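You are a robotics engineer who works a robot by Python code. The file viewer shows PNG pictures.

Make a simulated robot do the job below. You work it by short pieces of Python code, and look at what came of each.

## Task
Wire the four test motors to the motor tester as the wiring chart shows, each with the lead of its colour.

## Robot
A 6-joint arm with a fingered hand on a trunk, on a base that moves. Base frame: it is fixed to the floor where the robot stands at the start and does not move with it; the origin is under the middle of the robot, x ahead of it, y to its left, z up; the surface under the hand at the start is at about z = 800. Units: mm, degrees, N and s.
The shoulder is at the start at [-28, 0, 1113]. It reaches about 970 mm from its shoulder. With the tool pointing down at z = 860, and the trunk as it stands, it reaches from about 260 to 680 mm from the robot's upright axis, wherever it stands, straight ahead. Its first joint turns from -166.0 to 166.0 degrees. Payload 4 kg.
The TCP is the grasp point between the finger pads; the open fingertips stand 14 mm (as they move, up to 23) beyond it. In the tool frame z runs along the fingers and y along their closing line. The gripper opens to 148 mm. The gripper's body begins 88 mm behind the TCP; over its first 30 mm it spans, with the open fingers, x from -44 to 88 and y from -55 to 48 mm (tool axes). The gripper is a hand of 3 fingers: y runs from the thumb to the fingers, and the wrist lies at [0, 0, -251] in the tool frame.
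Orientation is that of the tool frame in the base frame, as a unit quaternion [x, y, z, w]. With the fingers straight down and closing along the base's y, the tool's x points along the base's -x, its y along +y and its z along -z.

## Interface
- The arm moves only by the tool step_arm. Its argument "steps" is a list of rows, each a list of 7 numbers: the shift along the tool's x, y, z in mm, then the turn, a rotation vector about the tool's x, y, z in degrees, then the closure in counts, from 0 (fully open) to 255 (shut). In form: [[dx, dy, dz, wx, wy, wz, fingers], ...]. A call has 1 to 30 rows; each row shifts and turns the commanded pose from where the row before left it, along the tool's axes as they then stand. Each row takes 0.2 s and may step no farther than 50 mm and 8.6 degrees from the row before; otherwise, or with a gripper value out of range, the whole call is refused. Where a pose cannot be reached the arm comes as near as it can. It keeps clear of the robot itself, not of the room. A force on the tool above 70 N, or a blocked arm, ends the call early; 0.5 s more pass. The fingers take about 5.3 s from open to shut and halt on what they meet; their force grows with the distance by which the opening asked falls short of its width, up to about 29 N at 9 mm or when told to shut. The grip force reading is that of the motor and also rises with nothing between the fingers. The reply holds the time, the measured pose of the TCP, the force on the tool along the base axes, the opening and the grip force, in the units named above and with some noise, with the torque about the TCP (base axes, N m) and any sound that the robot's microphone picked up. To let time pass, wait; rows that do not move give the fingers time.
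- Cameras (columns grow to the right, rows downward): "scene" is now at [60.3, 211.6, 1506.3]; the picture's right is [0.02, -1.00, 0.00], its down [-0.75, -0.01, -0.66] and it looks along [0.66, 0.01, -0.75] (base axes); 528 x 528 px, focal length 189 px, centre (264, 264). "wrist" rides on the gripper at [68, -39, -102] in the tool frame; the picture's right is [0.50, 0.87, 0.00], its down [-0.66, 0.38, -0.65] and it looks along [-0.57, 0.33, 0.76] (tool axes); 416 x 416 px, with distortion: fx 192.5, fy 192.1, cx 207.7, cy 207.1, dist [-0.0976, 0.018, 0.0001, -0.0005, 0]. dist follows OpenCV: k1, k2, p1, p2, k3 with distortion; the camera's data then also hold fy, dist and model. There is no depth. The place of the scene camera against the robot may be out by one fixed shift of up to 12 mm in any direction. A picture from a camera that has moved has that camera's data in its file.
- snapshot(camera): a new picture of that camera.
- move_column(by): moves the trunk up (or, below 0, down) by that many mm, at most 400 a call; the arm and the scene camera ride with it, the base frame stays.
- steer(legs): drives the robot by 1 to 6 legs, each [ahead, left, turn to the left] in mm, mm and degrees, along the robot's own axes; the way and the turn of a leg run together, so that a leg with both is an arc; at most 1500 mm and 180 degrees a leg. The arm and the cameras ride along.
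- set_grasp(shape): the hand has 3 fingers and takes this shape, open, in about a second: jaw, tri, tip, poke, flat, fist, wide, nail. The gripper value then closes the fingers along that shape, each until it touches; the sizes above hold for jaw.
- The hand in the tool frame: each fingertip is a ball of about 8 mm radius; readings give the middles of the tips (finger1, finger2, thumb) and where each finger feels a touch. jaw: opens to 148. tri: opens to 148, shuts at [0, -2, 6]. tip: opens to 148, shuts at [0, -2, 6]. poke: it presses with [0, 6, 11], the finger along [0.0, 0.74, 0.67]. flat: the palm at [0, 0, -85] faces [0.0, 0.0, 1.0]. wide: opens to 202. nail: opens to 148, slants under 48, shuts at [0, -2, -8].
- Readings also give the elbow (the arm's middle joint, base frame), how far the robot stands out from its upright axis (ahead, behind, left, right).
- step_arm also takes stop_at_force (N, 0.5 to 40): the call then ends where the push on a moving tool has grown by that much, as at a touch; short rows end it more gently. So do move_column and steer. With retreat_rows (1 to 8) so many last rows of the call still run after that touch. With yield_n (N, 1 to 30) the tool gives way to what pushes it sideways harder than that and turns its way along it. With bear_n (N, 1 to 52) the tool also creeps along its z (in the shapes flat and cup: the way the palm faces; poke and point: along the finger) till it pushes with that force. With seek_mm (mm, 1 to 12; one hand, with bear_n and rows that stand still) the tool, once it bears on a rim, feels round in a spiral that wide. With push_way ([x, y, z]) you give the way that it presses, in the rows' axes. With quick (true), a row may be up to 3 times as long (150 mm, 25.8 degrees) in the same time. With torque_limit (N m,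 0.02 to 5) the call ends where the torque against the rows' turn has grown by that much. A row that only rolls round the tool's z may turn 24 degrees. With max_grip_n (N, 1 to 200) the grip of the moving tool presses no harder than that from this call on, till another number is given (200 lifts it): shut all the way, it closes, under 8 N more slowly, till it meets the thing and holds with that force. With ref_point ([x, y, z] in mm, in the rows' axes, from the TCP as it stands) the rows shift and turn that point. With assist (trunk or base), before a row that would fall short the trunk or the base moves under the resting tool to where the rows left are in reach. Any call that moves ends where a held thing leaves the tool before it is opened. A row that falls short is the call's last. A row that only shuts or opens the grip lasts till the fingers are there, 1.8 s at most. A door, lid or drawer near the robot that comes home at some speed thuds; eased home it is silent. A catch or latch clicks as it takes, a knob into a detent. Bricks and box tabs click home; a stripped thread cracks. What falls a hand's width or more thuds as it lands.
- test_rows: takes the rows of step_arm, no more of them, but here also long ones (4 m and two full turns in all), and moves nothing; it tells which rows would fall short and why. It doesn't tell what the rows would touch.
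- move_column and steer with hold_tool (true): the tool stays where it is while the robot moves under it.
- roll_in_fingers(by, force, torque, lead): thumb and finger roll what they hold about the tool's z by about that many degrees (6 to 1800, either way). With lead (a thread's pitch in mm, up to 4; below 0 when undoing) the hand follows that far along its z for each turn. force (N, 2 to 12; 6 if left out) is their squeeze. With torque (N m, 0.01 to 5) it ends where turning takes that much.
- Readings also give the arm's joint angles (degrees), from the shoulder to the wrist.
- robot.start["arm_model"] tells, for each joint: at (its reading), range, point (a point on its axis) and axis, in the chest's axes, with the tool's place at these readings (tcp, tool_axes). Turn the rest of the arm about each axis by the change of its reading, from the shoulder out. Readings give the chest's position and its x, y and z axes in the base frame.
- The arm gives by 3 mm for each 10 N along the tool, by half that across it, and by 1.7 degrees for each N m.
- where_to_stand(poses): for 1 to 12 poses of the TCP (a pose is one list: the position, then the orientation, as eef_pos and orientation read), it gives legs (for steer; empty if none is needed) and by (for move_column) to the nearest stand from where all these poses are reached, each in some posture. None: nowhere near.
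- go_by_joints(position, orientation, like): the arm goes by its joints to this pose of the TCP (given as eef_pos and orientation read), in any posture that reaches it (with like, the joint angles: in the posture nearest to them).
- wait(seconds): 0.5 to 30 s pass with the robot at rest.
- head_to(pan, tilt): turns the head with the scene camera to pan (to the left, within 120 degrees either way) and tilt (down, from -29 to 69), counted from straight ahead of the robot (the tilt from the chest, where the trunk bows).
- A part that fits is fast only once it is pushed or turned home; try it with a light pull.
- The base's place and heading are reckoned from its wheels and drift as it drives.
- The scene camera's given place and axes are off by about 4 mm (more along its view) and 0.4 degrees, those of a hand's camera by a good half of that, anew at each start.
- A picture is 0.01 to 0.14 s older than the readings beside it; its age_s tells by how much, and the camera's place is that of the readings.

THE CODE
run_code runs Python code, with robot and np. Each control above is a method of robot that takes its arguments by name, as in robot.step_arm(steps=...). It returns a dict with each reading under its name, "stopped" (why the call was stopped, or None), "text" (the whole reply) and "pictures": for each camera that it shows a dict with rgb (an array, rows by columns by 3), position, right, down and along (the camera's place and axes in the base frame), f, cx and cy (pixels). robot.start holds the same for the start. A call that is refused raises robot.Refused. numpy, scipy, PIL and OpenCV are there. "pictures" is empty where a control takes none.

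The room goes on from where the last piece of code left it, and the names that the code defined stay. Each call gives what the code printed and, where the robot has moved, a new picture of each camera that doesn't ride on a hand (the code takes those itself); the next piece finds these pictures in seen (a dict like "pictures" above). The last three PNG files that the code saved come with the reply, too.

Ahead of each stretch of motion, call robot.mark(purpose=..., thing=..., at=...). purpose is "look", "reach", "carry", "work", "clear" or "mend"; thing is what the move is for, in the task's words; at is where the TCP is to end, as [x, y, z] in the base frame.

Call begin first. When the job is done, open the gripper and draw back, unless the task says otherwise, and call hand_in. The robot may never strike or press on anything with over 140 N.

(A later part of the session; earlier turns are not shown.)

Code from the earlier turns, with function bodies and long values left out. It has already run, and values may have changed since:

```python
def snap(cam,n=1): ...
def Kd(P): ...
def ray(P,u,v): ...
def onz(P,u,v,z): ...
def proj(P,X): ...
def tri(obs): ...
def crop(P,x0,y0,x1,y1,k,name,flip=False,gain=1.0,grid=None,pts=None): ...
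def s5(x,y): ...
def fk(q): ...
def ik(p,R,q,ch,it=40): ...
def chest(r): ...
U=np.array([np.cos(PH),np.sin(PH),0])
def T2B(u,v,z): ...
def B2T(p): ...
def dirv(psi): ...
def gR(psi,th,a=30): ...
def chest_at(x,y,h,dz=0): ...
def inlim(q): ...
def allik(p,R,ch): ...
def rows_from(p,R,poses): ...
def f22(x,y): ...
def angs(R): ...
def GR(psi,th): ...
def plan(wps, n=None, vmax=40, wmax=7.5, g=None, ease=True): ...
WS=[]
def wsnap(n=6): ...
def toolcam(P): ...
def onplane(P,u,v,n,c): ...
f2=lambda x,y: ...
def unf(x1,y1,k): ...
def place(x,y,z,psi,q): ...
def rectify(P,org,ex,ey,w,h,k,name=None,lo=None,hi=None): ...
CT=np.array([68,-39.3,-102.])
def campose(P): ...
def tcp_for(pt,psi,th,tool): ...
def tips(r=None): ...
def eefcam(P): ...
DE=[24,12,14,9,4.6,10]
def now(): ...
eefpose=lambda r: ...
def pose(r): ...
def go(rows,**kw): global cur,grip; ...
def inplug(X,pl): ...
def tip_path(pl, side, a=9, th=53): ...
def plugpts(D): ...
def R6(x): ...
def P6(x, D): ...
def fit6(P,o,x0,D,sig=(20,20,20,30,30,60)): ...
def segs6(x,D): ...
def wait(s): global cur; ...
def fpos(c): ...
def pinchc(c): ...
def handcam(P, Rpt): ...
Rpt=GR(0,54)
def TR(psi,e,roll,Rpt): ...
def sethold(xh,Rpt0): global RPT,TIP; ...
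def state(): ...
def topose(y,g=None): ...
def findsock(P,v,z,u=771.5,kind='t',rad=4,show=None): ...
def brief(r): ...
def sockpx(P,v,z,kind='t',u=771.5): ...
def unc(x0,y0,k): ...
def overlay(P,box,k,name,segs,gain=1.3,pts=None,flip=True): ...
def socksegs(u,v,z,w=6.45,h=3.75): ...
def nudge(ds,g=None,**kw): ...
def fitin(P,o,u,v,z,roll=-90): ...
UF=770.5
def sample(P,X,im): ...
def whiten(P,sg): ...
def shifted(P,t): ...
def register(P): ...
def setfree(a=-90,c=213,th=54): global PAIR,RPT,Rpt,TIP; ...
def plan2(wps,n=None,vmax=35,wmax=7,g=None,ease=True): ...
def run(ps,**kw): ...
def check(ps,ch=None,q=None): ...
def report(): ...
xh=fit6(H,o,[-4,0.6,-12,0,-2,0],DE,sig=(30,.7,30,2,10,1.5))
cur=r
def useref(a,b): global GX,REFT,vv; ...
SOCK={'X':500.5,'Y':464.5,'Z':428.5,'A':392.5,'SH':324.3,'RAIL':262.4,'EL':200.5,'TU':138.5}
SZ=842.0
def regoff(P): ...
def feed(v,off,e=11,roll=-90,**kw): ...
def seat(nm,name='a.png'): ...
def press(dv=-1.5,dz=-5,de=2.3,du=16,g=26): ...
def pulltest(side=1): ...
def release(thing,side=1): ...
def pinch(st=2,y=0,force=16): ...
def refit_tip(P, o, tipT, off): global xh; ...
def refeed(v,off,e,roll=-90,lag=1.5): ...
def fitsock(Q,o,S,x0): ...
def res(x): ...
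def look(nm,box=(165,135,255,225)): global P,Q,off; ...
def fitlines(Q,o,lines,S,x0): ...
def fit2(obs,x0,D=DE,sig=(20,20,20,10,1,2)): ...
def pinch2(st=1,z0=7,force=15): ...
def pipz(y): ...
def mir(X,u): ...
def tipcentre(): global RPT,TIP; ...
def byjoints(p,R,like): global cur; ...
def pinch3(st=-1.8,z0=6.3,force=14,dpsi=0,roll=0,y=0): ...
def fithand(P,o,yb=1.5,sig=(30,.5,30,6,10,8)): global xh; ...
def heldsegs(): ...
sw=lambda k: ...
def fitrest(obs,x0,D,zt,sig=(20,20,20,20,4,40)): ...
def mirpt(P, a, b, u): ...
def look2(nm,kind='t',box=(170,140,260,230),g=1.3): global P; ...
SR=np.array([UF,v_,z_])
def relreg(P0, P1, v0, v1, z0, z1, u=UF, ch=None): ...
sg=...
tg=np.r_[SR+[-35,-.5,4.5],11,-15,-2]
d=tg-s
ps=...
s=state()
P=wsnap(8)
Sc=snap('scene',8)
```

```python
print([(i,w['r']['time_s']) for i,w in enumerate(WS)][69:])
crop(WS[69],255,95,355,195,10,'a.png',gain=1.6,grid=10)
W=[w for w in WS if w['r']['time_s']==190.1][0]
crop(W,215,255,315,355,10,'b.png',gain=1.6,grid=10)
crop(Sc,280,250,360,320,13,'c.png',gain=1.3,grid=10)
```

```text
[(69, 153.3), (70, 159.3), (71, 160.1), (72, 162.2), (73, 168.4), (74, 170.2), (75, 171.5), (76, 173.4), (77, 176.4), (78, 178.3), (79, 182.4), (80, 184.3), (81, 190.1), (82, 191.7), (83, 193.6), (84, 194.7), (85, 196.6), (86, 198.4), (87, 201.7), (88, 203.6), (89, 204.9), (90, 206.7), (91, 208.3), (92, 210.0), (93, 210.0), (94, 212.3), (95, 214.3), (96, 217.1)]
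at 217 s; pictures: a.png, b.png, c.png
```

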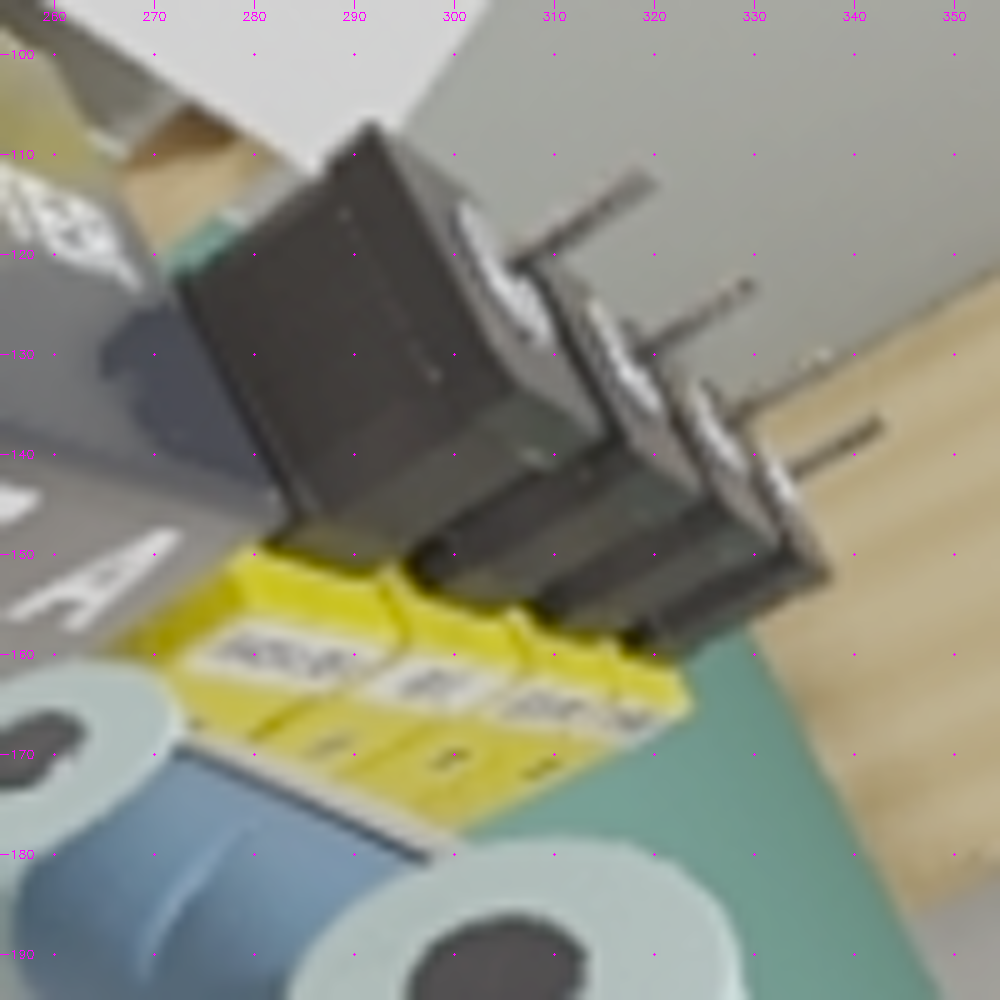

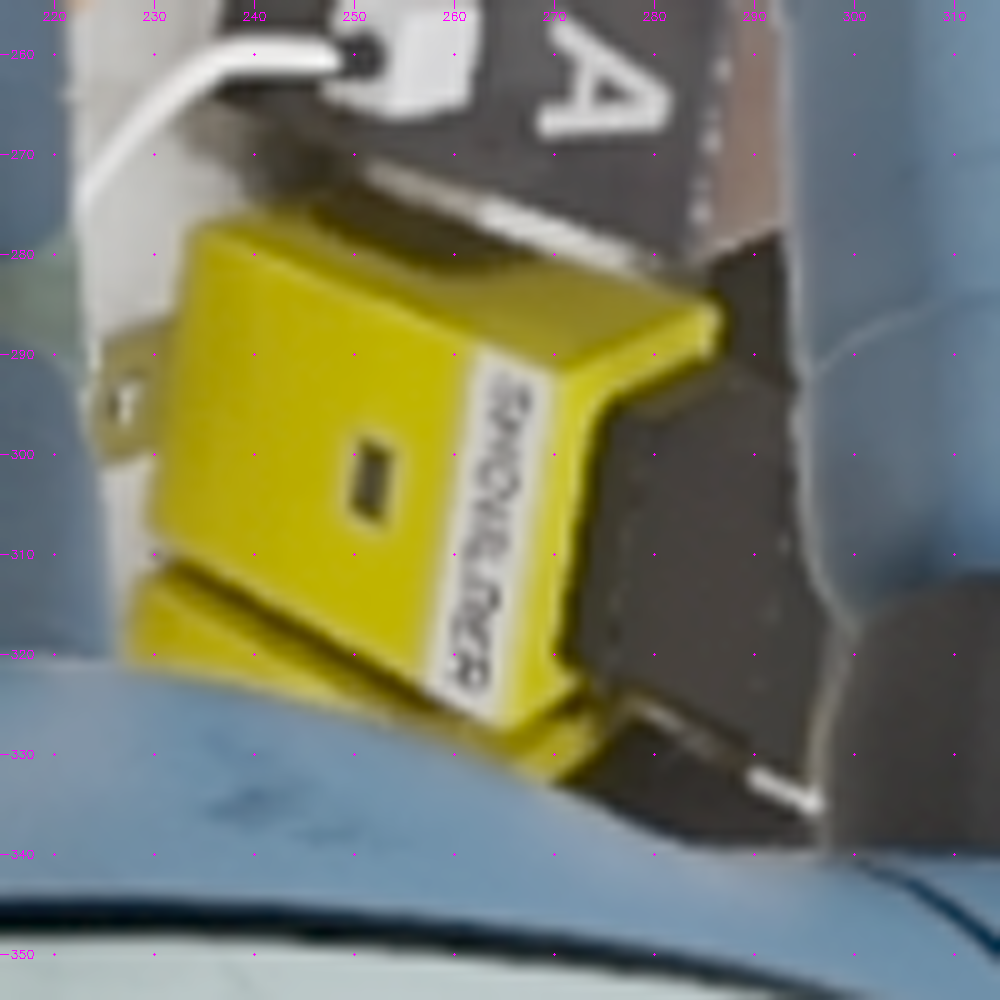

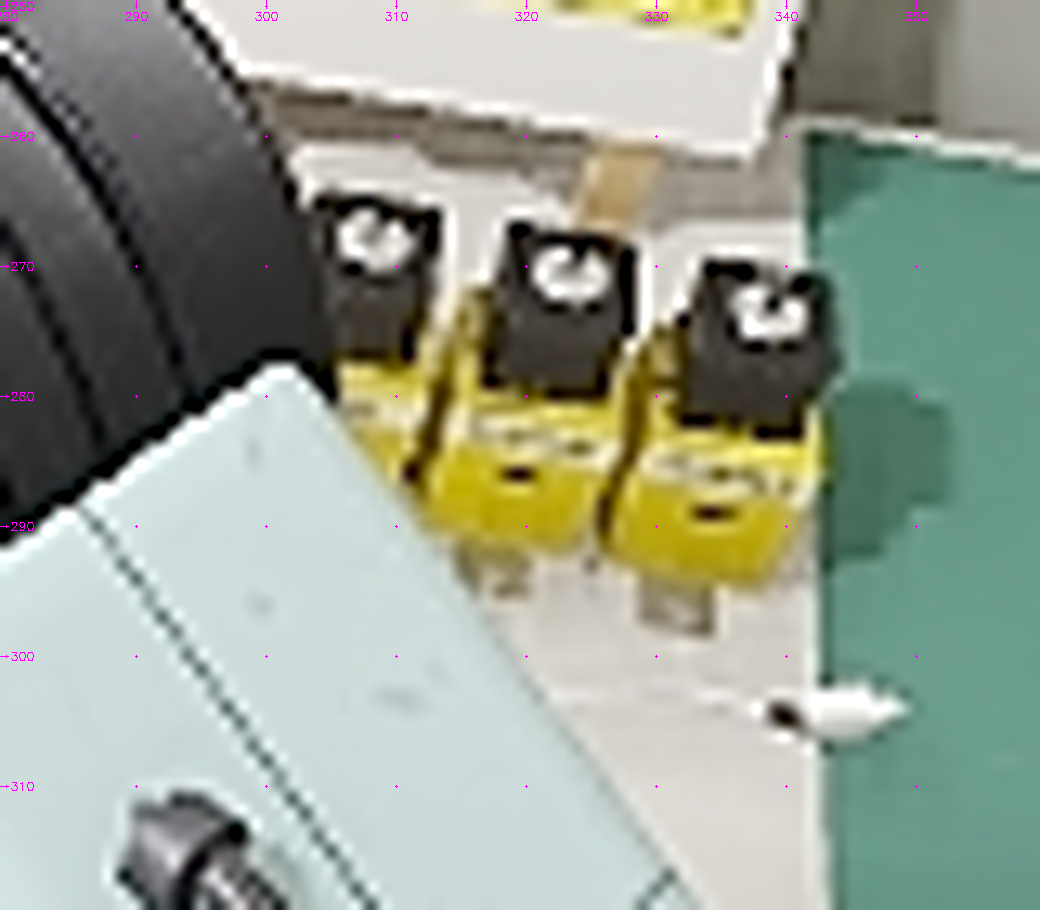

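```python
setfree(30,210);DH=DE
pl=np.r_[T2B(724,102,0)[:2],800.5,-63.]
hv=[*B2T(place(*pl,(-6,-2,24))),pl[3]+8,0,10]
ps=plan2([[705,470,905,5,-8,0],[680,280,925,-28,0,6],[708,130,862,-52,0,10],hv],g=208)
check(ps)
for p_,R_,g_ in ps[::2]+ps[-1:]: print(B2T(p_).round(),B2T(p_+R_@CT).round(),B2T(p_+R_@[0,-48,-40]).round())
robot.mark(purpose='reach',thing='white lead plug',at=topose([*B2T(place(*pl,(2,0,6))),pl[3],0,10])[0].tolist())
run(ps)
P=wsnap(6);x0=np.r_[pl[:2],807.5,pl[3],0,0]
overlay(P,(145,130,245,230),10,'a.png',segs6(x0,DE),flip=False,gain=0.8)
overlay(P,(0,0,416,416),2.5,'b.png',[],flip=False,gain=1.1)
Sc=snap('scene',8);crop(Sc,210,240,400,390,6,'c.png',grid=10)
```

```text
n 16 qmin [-43.  29. 104.  66. -63.  33.] qmax [-11.  50. 123.  95. -56.  56.] dq 6.0 step 33.4 6.11
[724. 497. 887.] [647. 571. 960.] [679. 541. 879.]
[702. 461. 920.] [ 643.  538. 1004.] [662. 509. 918.]
[690. 396. 930.] [ 651.  478. 1022.] [660. 451. 934.]
[683. 330. 936.] [ 662.  413. 1032.] [664. 389. 942.]
[681. 263. 936.] [ 675.  346. 1035.] [674. 325. 945.]
[688. 200. 919.] [ 695.  280. 1019.] [692. 262. 929.]
[701. 144. 887.] [718. 221. 989.] [715. 204. 898.]
[716. 110. 846.] [739. 185. 948.] [734. 168. 858.]
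[719. 105. 836.] [743. 180. 938.] [738. 164. 847.]
t 220.6 state [719.69 106.78 825.59 -55.16  -0.05   9.76] F [-0.33 -1.06  0.8 ] M [-0.02  0.    0.  ] gap 26.9 0.1 stop None []
at 221 s; pictures: scene, a.png, b.png, c.png
```

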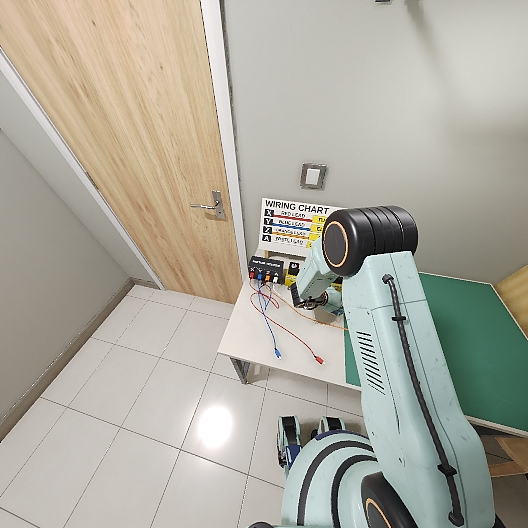

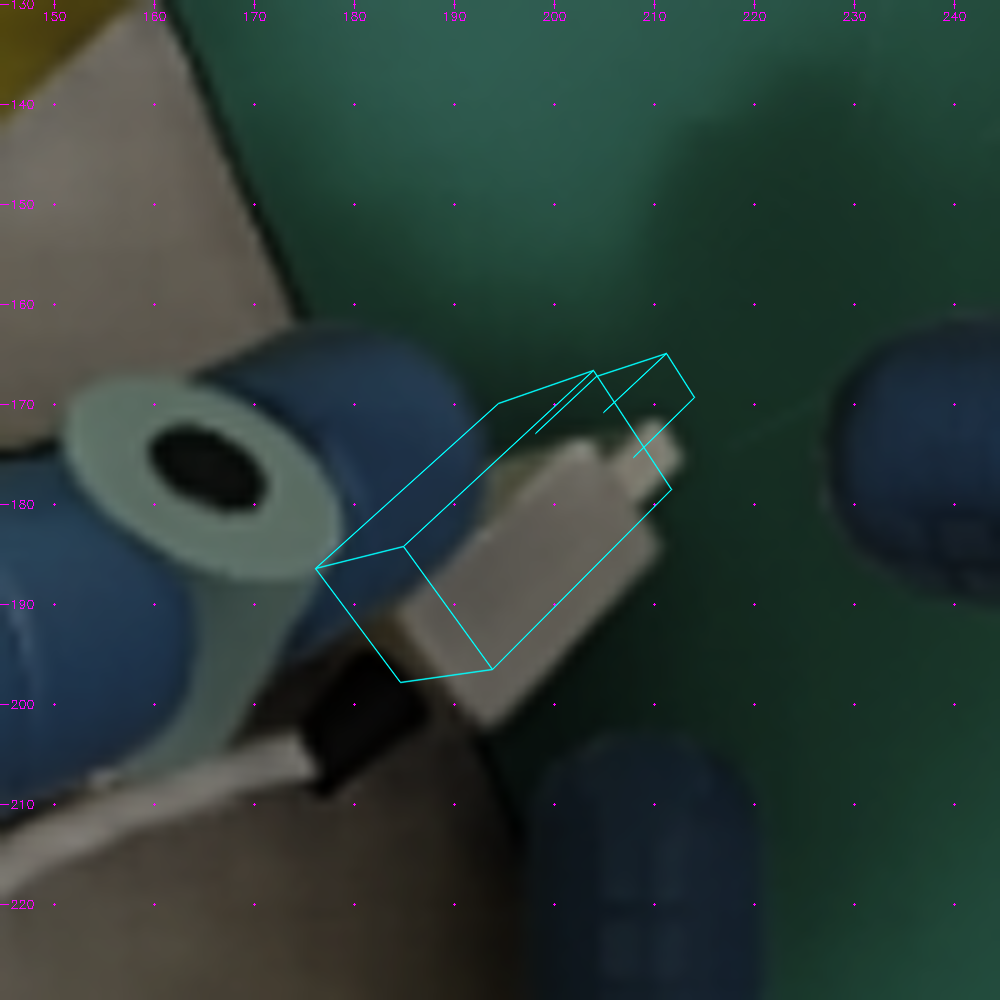

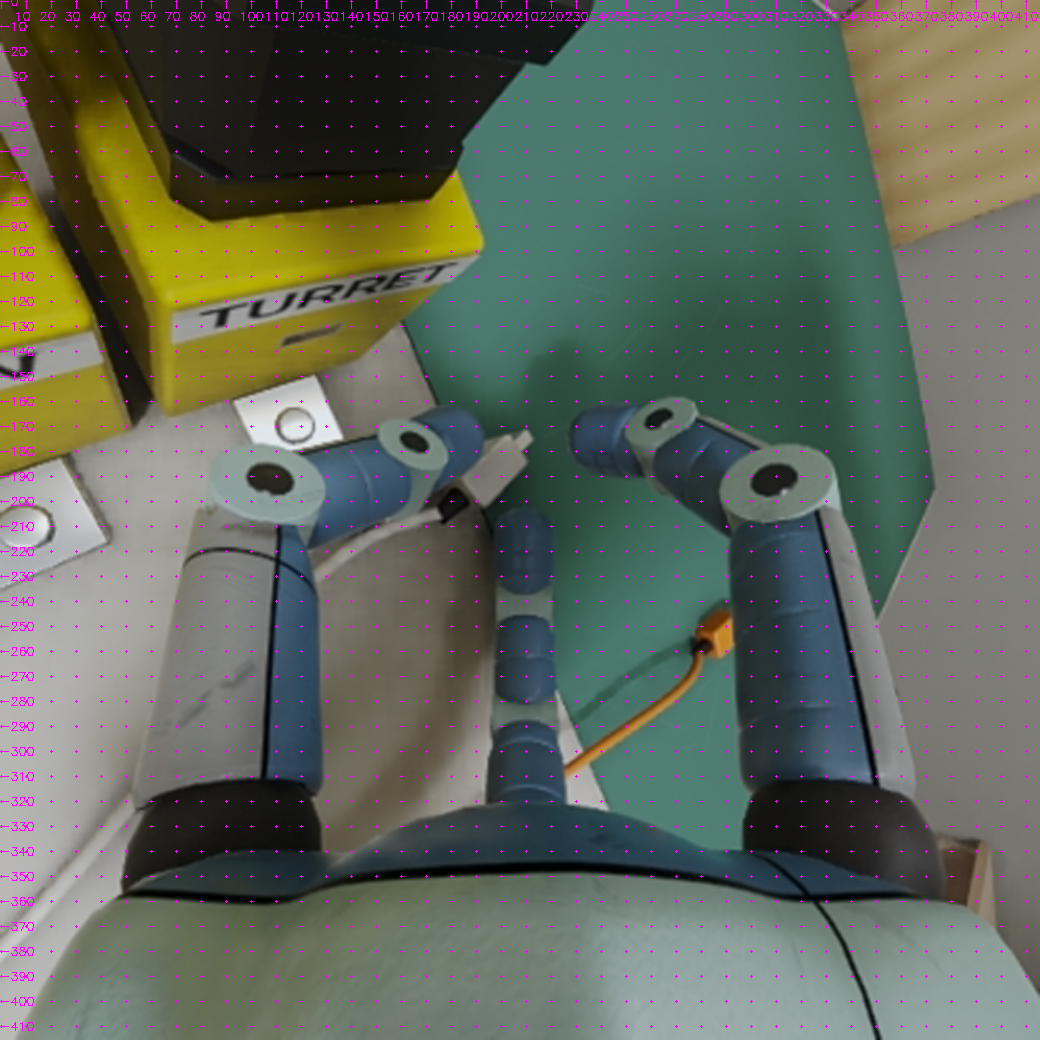

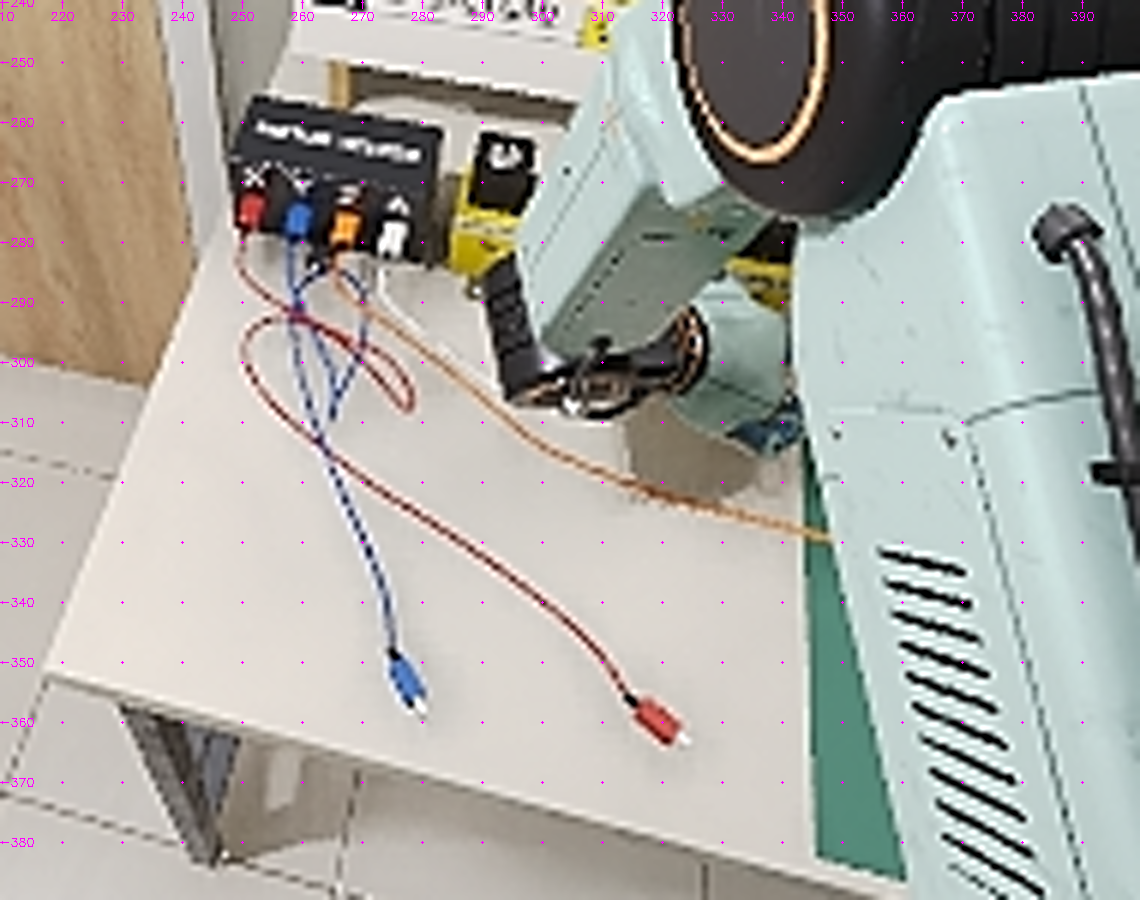

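```python
f=unc(145,130,10)
oa={'tFL':f(588,434),'tFR':f(666,547),'tRR':f(485,731),'tRL':f(399,612),'mL':f(656,415),'mR':f(686,460),'rel':f(308,760)};Pa=P
x=fit2([(P,oa)],x0,DE,sig=(20,20,20,10,10,15));x=fitrest([(P,oa)],x0,DE,800.3)
g=unc(0,0,2.5)
print('base edge',B2T(onz(P,*g(168,417),798)),B2T(onz(P,*g(360,358),798)),'mat edge',B2T(onz(P,*g(408,320),800.5)),B2T(onz(P,*g(490,520),800.5)),B2T(onz(P,*g(607,800),800.5)))
print('top edge',B2T(onplane(P,*g(170,297),U,UF)),B2T(onplane(P,*g(484,243),U,UF)),'sock',B2T(onplane(P,*g(311,336),U,UF)),findsock(P,SOCK['TU'],SZ,UF,'m',rad=7))
zt=B2T(onplane(P,*g(170,297),U,UF))[2];print('black',B2T(onz(P,*g(215,220),zt)),B2T(onz(P,*g(430,198),zt)))
overlay(P,(145,130,245,230),10,'a.png',segs6(x,DE),flip=False,gain=1.6)
crop(Sc,262,338,335,372,15,'c.png')
```

```text
fit [719.79 104.52 806.95] [-63.59   0.95   0.66] sd [0.21 1.41 2.14 0.61 1.48 2.06] maxres 0.39390755537709765
fit [719.94 105.13 807.92] [-63.75   1.43   0.54] maxres 0.40854644436365106
base edge [770.1  167.26 798.  ] [769.91 112.85 798.  ] mat edge [776.62  93.36 800.5 ] [705.91  94.22 800.5 ] [573.31  95.66 800.5 ]
top edge [770.5  166.92 868.43] [770.5  113.45 868.01] sock [770.5  138.05 833.32] (np.float64(138.0), np.float64(835.0), np.float32(0.85929096))
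black [779.29 157.55 868.43] [779.32 121.83 868.43]
at 221 s; pictures: a.png, c.png
```

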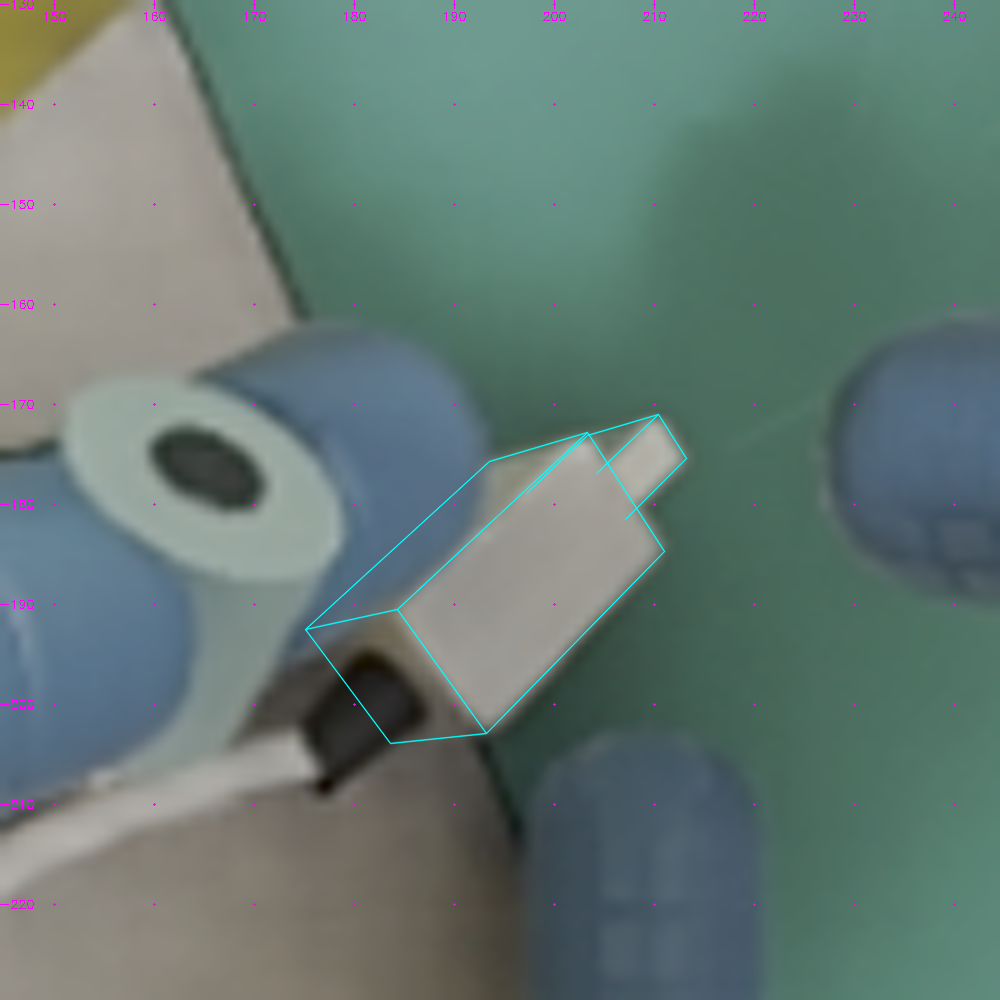

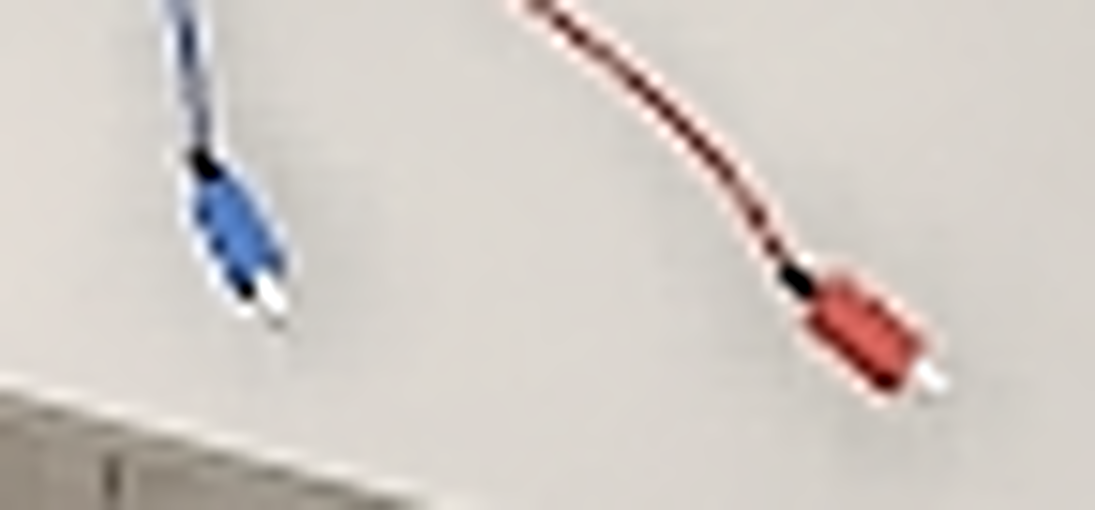

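```python
pl=np.r_[x[:2],800.5,x[3]];s=state()
tg=np.r_[B2T(place(*pl,(1,0,9))),pl[3]-5,0,12];d=tg-s
ps=[topose(s+d*np.array([a,a,b,a,a,a]),c) for a,b,c in[(.3,.15,208),(.7,.45,208),(1,.8,210),(1,1,212)]]
check(ps);print(B2T(ps[-1][0]+ps[-1][1]@CT),B2T(ps[-1][0]+ps[-1][1]@[0,-50,-40]))
run(ps,stop_at_force=4);report()
P=wsnap(6);overlay(P,(160,140,250,230),12,'a.png',segs6(x,DE),flip=False,gain=1.6)
```

```text
n 4 qmin [-11.  46. 105.  97. -60.  54.] qmax [-11.  49. 112. 106. -57.  55.] dq 6.0 step 5.7 5.51
[755.29 168.61 925.01] [751.55 155.43 833.38]
t 221.8 state [718.   104.41 812.1  -68.97  -0.03  12.15] F [0.45 0.21 2.8 ] M [0.08 0.09 0.03] gap 25.0 0.1 stop None []
tips [[18.4, -8.6, 36.1], [-0.4, -20.0, 9.1], [2.4, 16.3, 15.5]] F [-0.1  0.5  2.8]
  touch 1 [-18.2 -32.3   0.2] rel [-17.8 -12.3  -8.9]
at 222 s; pictures: scene, a.png
```

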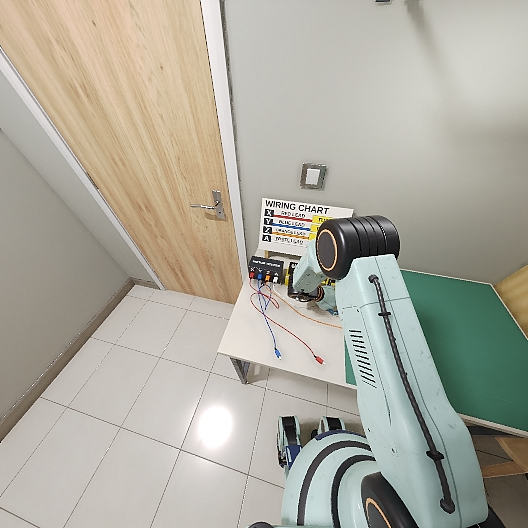

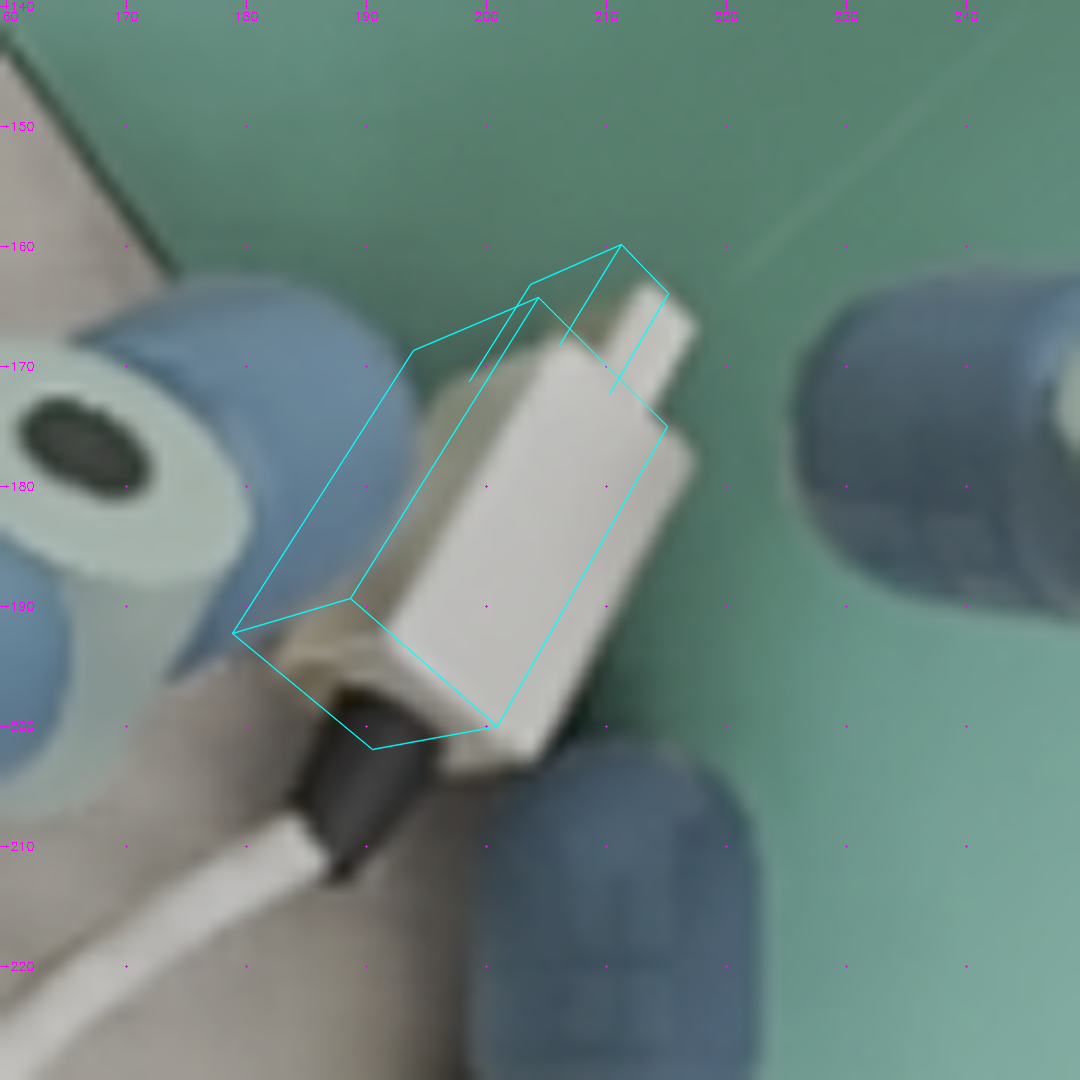

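```python
f=unc(160,140,12)
o={'tFL':f(562,332),'tFR':f(699,458),'tRR':f(535,770),'tRL':f(382,640),'mL':f(650,279),'mR':f(699,327),'rel':f(310,843),'bRL':f(260,668),'bFL':f(437,384)}
xa=fit2([(P,o)],x,DE,sig=(20,20,20,10,10,15));xb=fitrest([(P,o)],x,DE,803.2)
def dipz(y,c):
    p,R,_=topose(y);k=(np.linalg.norm(fpos(c)[1,:2])-np.linalg.norm(fpos(212)[1,:2]))*.75
    return B2T(p+R@(np.array(cur['touch'][1])+k*np.array([-.866,.5,0])))[2]
print(cur['touch'])
pl=np.r_[(xa[:2]+xb[:2])/2,800.7,xa[3]]
for z,c in[(11,212),(9.5,218),(8.3,224),(7.8,228)]:
    y=[*B2T(place(*pl,(1,0,z))),pl[3]+1,4,7];p_,R_,_=topose(y)
    print(c,dipz(y,c).round(1),inplug([p_+R_@t for t in fpos(c)],pl).round(1).tolist(),B2T(p_+R_@CT))
```

```text
fit [717.42 105.82 809.47] [-63.77   1.73   0.71] sd [0.23 0.76 1.19 0.53 0.92 1.1 ] maxres 0.6834011927620338
fit [717.88 106.8  811.14] [-64.18   2.5    0.37] maxres 0.9030965575709047
[None, [-36.9, 17.3, -4.2], None]
212 804.3 [[20.8, -2.7, 34.7], [1.2, -17.6, 9.2], [1.2, 17.6, 13.2]] [757.72 168.06 926.62]
218 803.4 [[19.7, -2.6, 31.9], [1.7, -16.2, 8.5], [1.8, 16.0, 12.2]] [757.72 168.06 925.12]
224 802.9 [[18.6, -2.4, 29.3], [2.3, -14.8, 8.2], [2.3, 14.4, 11.5]] [757.72 168.06 923.92]
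228 802.8 [[17.8, -2.3, 28.0], [2.7, -13.9, 8.2], [2.7, 13.4, 11.3]] [757.72 168.06 923.42]
at 222 s; pictures: none, as the robot has not moved
```

```python
ps=[topose([*B2T(place(*pl,(.5,0,z))),pl[3]+a,e,ro],c) for z,c,a,e,ro in[(11.6,212,-2,2,9.5),(11,213,0,4,7),(9.5,218,0,4,7),(8.4,224,0,4,7),(8,228,0,4,7),(8,255,0,4,7),(8,255,0,4,7)]]
check(ps);run(ps,max_grip_n=15);report();print(cur['fingertips'])
P=wsnap(6);overlay(P,(160,140,250,230),12,'a.png',segs6(xa,DE),flip=False,gain=1.6)
for i in (69,78,81,87,92,96):
    W=WS[i];print(i,B2T(W['position']).round(),[(nm,np.round(findsock(W,SOCK[nm],SZ-2,UF,'m',rad=7),2).tolist()) for nm in('SH','RAIL')])
```

```text
n 7 qmin [-11.  46. 107. 106. -57.  47.] qmax [-10.  47. 108. 106. -55.  51.] dq 4.0 step 1.5 4.65
t 223.3 state [719.73 105.88 808.24 -63.7    3.86   7.17] F [-0.38  0.4   4.73] M [-0.11  0.01  0.02] gap 20.0 15.0 stop None []
tips [[8.8, 0.7, 24.4], [2.8, -9.0, 13.1], [2.3, 13.2, 12.7]] F [-1.4 -0.9  5.3]
  touch 0 [13.8 -3.4 17.1] rel [ 5.  -4.1 -7.3]
  touch 1 [ 2.  -4.  12.6] rel [-0.8  5.  -0.6]
  touch 2 [ 2.2  7.9 12.9] rel [-0.1 -5.3  0.2]
[[6.9, 2.9, 1.0], [-8.5, 6.8, 2.9], [0.0, -13.7, 4.4]]
69 [696. 599. 950.] [('SH', [330.55, 842.12, 0.33]), ('RAIL', [263.4, 843.62, 0.47])]
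78 [649. 618. 982.] [('SH', [325.18, 843.12, 0.79]), ('RAIL', [261.27, 833.5, 0.42])]
81 [508. 456. 987.] [('SH', [326.18, 843.12, 0.89]), ('RAIL', [263.27, 838.12, 0.38])]
87 [668. 570. 938.] [('SH', [328.05, 843.0, 0.73]), ('RAIL', [255.4, 844.0, 0.36])]
92 [677. 589. 944.] [('SH', [326.8, 842.88, 0.8]), ('RAIL', [265.52, 842.5, 0.75])]
96 [650. 575. 949.] [('SH', [325.8, 843.38, 0.83]), ('RAIL', [264.4, 843.12, 0.79])]
at 223 s; pictures: scene, a.png
```

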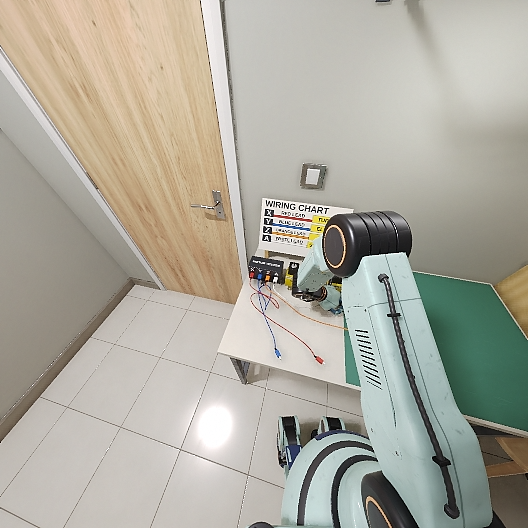

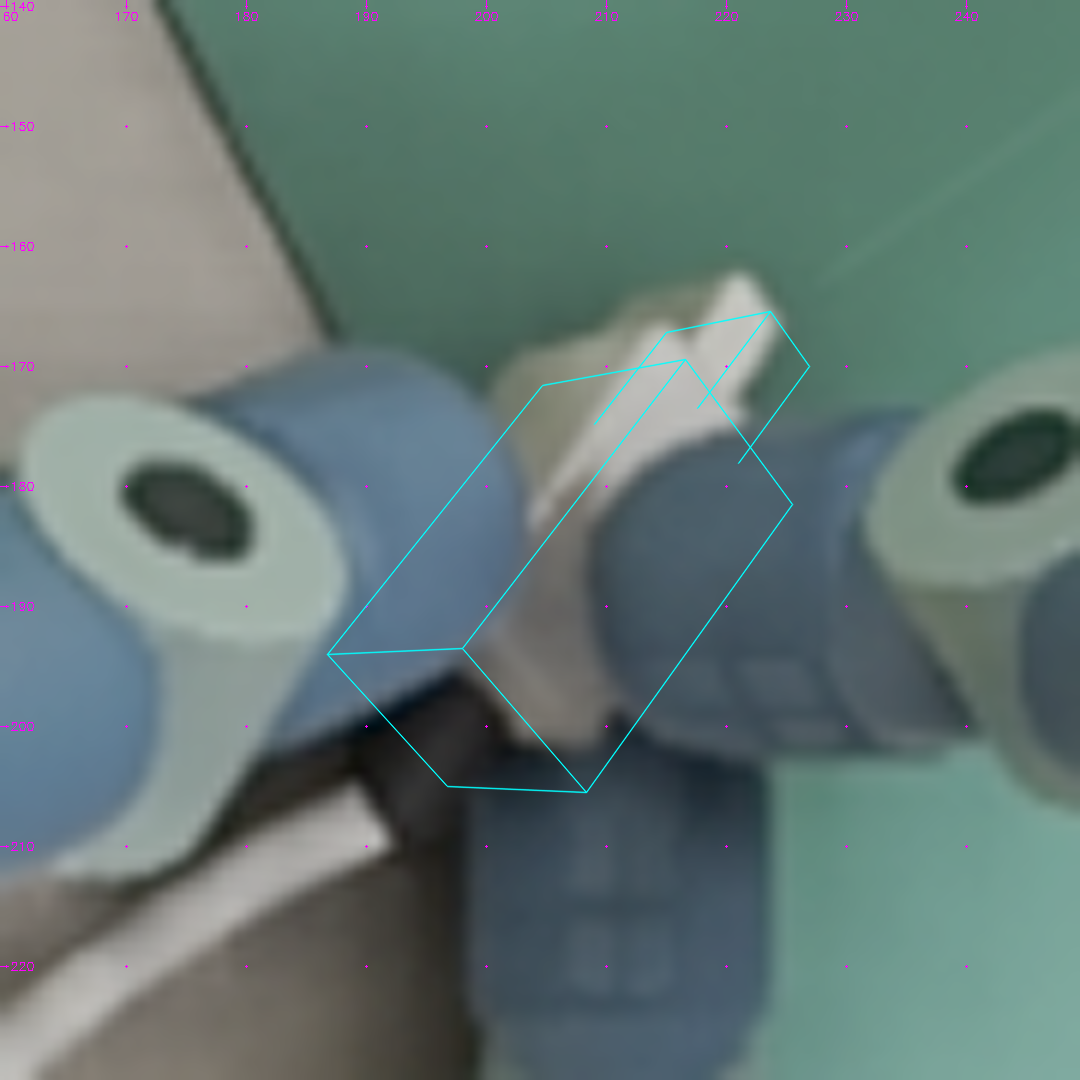

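```python
robot.mark(purpose='carry',thing='white lead plug to the SHOULDER motor',at=T2B(UF-22,SOCK['SH']-7,SZ).tolist())
r=nudge([(-.5,0,3),(-3,0,8),(-10,1,16),(-20,3,24)])
P=wsnap(6);overlay(P,(160,140,250,230),12,'a.png',[],flip=False,gain=1.4);print(cur['fingertips'],cur.get('touch'))
```

```text
t 224.6 state [700.11 108.88 830.51 -63.49   4.09   6.79] F [0.63 0.07 0.1 ] M [ 0.03 -0.01  0.01] gap 19.7 10.8 stop None []
[[5.0, 2.8, 0.1], [-11.1, 5.5, 2.7], [0.1, -14.7, 3.3]] [[-0.2, 3.6, 7.9], [-8.3, 1.9, 3.2], [-2.9, -10.1, 4.2]]
at 225 s; pictures: scene, a.png
```

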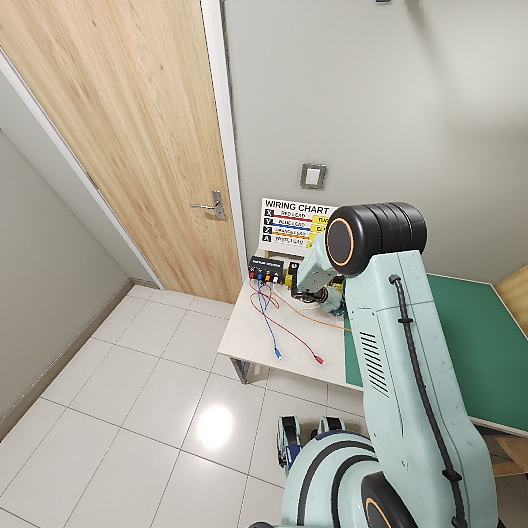

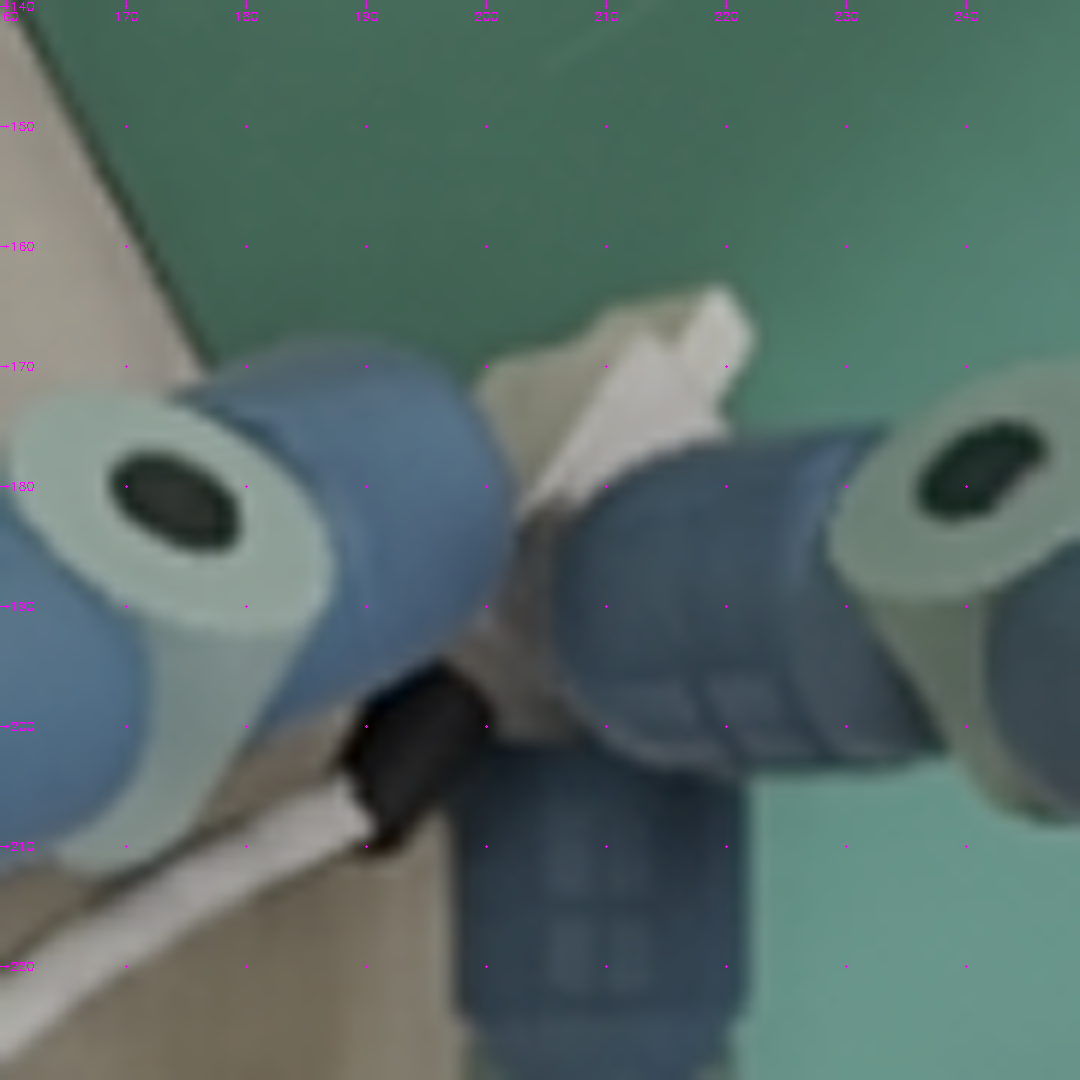

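```python
f=unc(160,140,12)
o={'tFL':f(645,328),'bFL':f(488,358),'mL':f(722,281),'mR':f(757,335),'nL':f(605,309),'tRL':f(476,628),'rel':f(358,812)}
fithand(P,o);s=state();print(s)
overlay(P,(160,140,250,230),12,'a.png',heldsegs(),flip=False,gain=1.4)
for e in (8,10,12): print(e,pipz([UF,SOCK['SH'],843,12,e,90]))
wps=[[660,100,865,-70,5,8],[520,200,910,-62,15,30],[500,300,915,-30,20,60],[640,325,905,5,20,84],[740,325,866,12,15,90],[UF-9,325,845,12,11,90]]
ps=plan2(wps,g=255);check(ps)
A0=np.array([736,392,842])
for p_,R_,g_ in ps[::2]+ps[-1:]: print(B2T(p_).round(),'cam',B2T(p_+R_@CT).round(),'wrist',B2T(p_-251*R_[:,2]).round(),'lead',np.linalg.norm(B2T(p_+R_@Rpt.T@P6(xh,DE)['rel'])-A0).round())
f=unc(210,240,6);S0=seen['scene']
```

```text
fit [-3.3   1.69 -7.73 -0.15  6.06 -0.5 ] sd [0.46 0.44 0.72 0.46 0.57 1.14] maxres 1.2735516927389199
tips [[3.4, 0.1, 4.6], [-1.8, -10.3, -7.1], [-1.6, 12.8, -7.8]] touch [[7.3, -3.2, -3.3], [-1.1, -5.8, -6.9], [-1.0, 7.3, -8.6]]
[709.34  79.25 829.2  -62.91  10.12   6.37]
8 [687.11 318.82 813.27]
10 [686.13 318.82 816.2 ]
12 [685.24 318.82 819.16]
BAD [475.3  309.3  928.04] [-64.68  28.55   0.   148.67  91.5  -64.45 132.67] 6.837770154563398e-05
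BAD [475.28 314.93 927.38] [-65.78  30.68   0.   152.04  83.36 -67.52 142.49] 2.984327585404003e-08
BAD [488.01 318.26 926.07] [-62.72  33.1    0.   155.26  71.92 -72.29 151.34] 7.027703847849829e-08
n 24 qmin [-66.  25. 112. -14. -94.  48.] qmax [ -3.  57. 159. 117. -57. 160.] dq 18.0 step 35.2 6.88
Traceback (most recent call last):
  File "code163", line 7, in <module>
    ps=plan2(wps,g=255);check(ps)
                        ~~~~~^^^^
  File "code63", line 10, in check
    assert not bad and ms[0]<50 and ms[1]<8.6
           ^^^^^^^^^^^^^^^^^^^^^^^^^^^^^^^^^^
AssertionError
at 225 s; pictures: a.png
```

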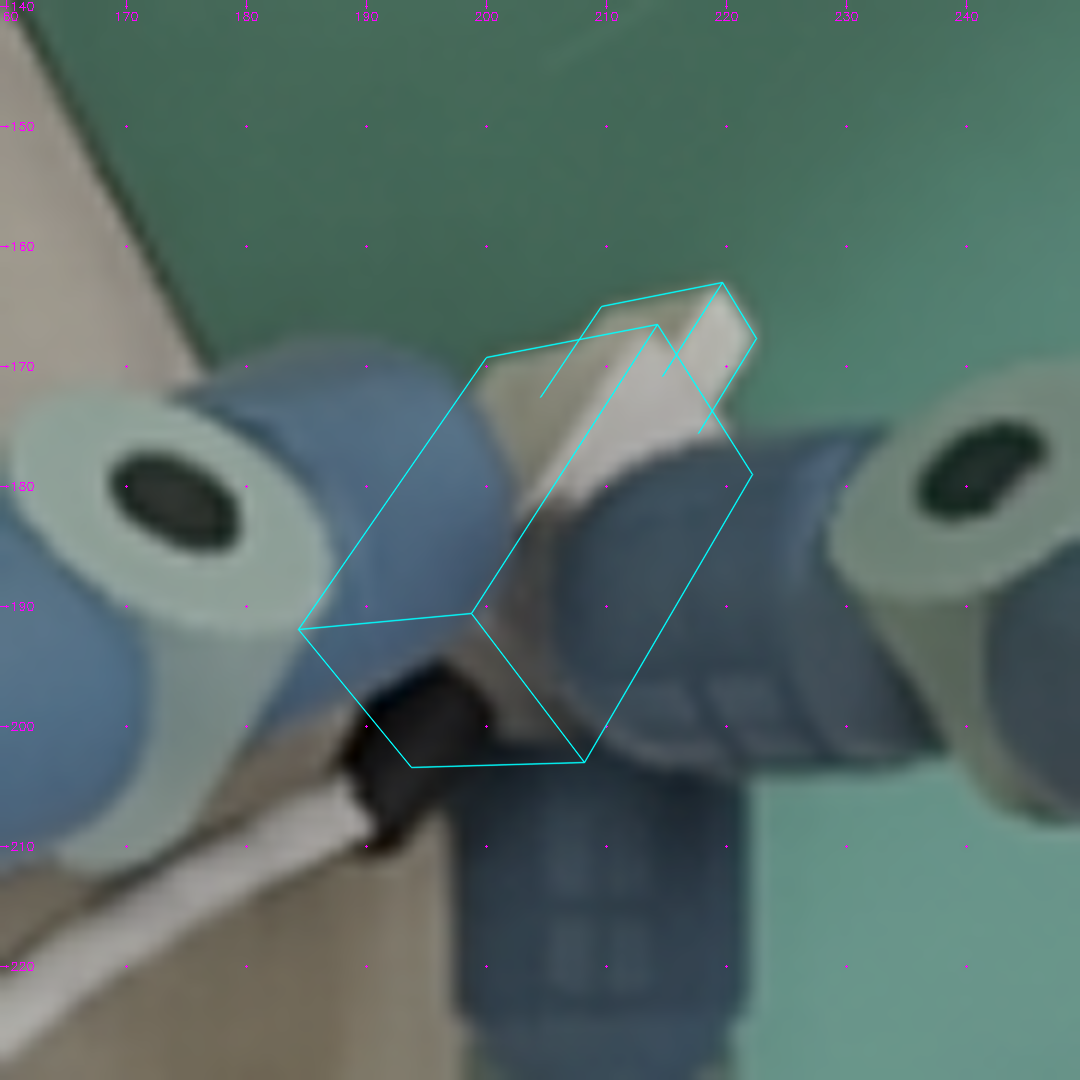

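```python
wps=[[660,105,865,-68,14,8],[575,200,905,-58,30,20],[560,305,915,-32,42,45],[655,328,905,3,34,78],[740,325,866,12,16,89],[UF-9,325,845,12,9,90]]
ps=plan2(wps,g=255);check(ps)
A0=np.array([736,392,842])
for p_,R_,g_ in ps[::2]+ps[-1:]: print(B2T(p_).round(),'cam',B2T(p_+R_@CT).round(),'wrist',B2T(p_-251*R_[:,2]).round(),'lead',np.linalg.norm(B2T(p_+R_@Rpt.T@P6(xh,DE)['rel'])-A0).round())
print(robot.test_rows(steps=rows_from(*pose(cur),ps))['text'])
```

```text
BAD [541.91 316.83 938.2 ] [-37.51   9.14   0.   147.38  74.3  -31.01 109.19] 9.200606655104907e-07
BAD [553.73 321.66 936.03] [-34.79  10.7    0.   150.23  52.47 -34.05 127.42] 9.676340854742289e-06
BAD [574.26 324.34 932.64] [-29.52  13.83   0.   151.67  32.02 -40.07 141.91] 4.046583566633339e-06
n 20 qmin [-38.   9. 113. -14. -96.  47.] qmax [ -3.  59. 152. 118. -31. 158.] dq 22.0 step 35.0 6.92
Traceback (most recent call last):
  File "code164", line 2, in <module>
    ps=plan2(wps,g=255);check(ps)
                        ~~~~~^^^^
  File "code63", line 10, in check
    assert not bad and ms[0]<50 and ms[1]<8.6
           ^^^^^^^^^^^^^^^^^^^^^^^^^^^^^^^^^^
AssertionError
at 225 s; pictures: none, as the robot has not moved
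```

```python
wps=[[660,105,865,-68,14,8],[570,200,905,-62,24,14],[555,310,915,-50,30,25],[660,335,915,-18,32,52],[722,328,885,7,22,80],[748,325,858,12,13,89.5],[UF-9,325,845,12,9,90]]
ps=plan2(wps,g=255,wmax=6)
check(ps)
for p_,R_,g_ in ps[::2]+ps[-1:]: print(B2T(p_).round(),'cam',B2T(p_+R_@CT).round(),'wrist',B2T(p_-251*R_[:,2]).round(),'lead',np.linalg.norm(B2T(p_+R_@Rpt.T@P6(xh,DE)['rel'])-np.array([736,392,842])).round())
print(robot.test_rows(steps=rows_from(*pose(cur),ps))['text'])
```

```text
n 24 qmin [-45.  18. 113. -14. -96.  47.] qmax [ -3.  59. 143. 125. -36. 153.] dq 18.0 step 34.9 5.93
[691. 110. 850.] cam [734. 172. 954.] wrist [ 630.  291. 1012.] lead 272.0
[649. 134. 882.] cam [695. 186. 990.] wrist [ 599.  308. 1056.] lead 261.0
[597. 173. 907.] cam [ 639.  216. 1021.] wrist [ 539.  329. 1095.] lead 255.0
[559. 226. 925.] cam [ 595.  260. 1044.] wrist [ 486.  360. 1124.] lead 247.0
[546. 292. 933.] cam [ 573.  316. 1056.] wrist [ 454.  402. 1139.] lead 229.0
[543. 334. 936.] cam [ 555.  347. 1063.] wrist [ 419.  411. 1140.] lead 222.0
[584. 342. 935.] cam [ 581.  341. 1064.] wrist [ 431.  378. 1130.] lead 187.0
[632. 341. 934.] cam [ 618.  322. 1061.] wrist [ 459.  331. 1115.] lead 151.0
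[659. 334. 926.] cam [ 634.  295. 1046.] wrist [ 471.  281. 1084.] lead 132.0
[680. 326. 908.] cam [ 645.  268. 1018.] wrist [ 480.  237. 1032.] lead 112.0
[702. 320. 886.] cam [658. 243. 980.] wrist [495. 203. 968.] lead 92.0
[724. 317. 856.] cam [669. 232. 935.] wrist [510. 192. 896.] lead 73.0
[731. 317. 848.] cam [673. 232. 925.] wrist [516. 192. 880.] lead 70.0
every row is in reach
fingertips at the last pose, as now bent (base frame): [[652.0, 457.0, 848.0], [645.0, 468.0, 838.0], [648.0, 470.0, 862.0]]
at 225 s; pictures: scene
```

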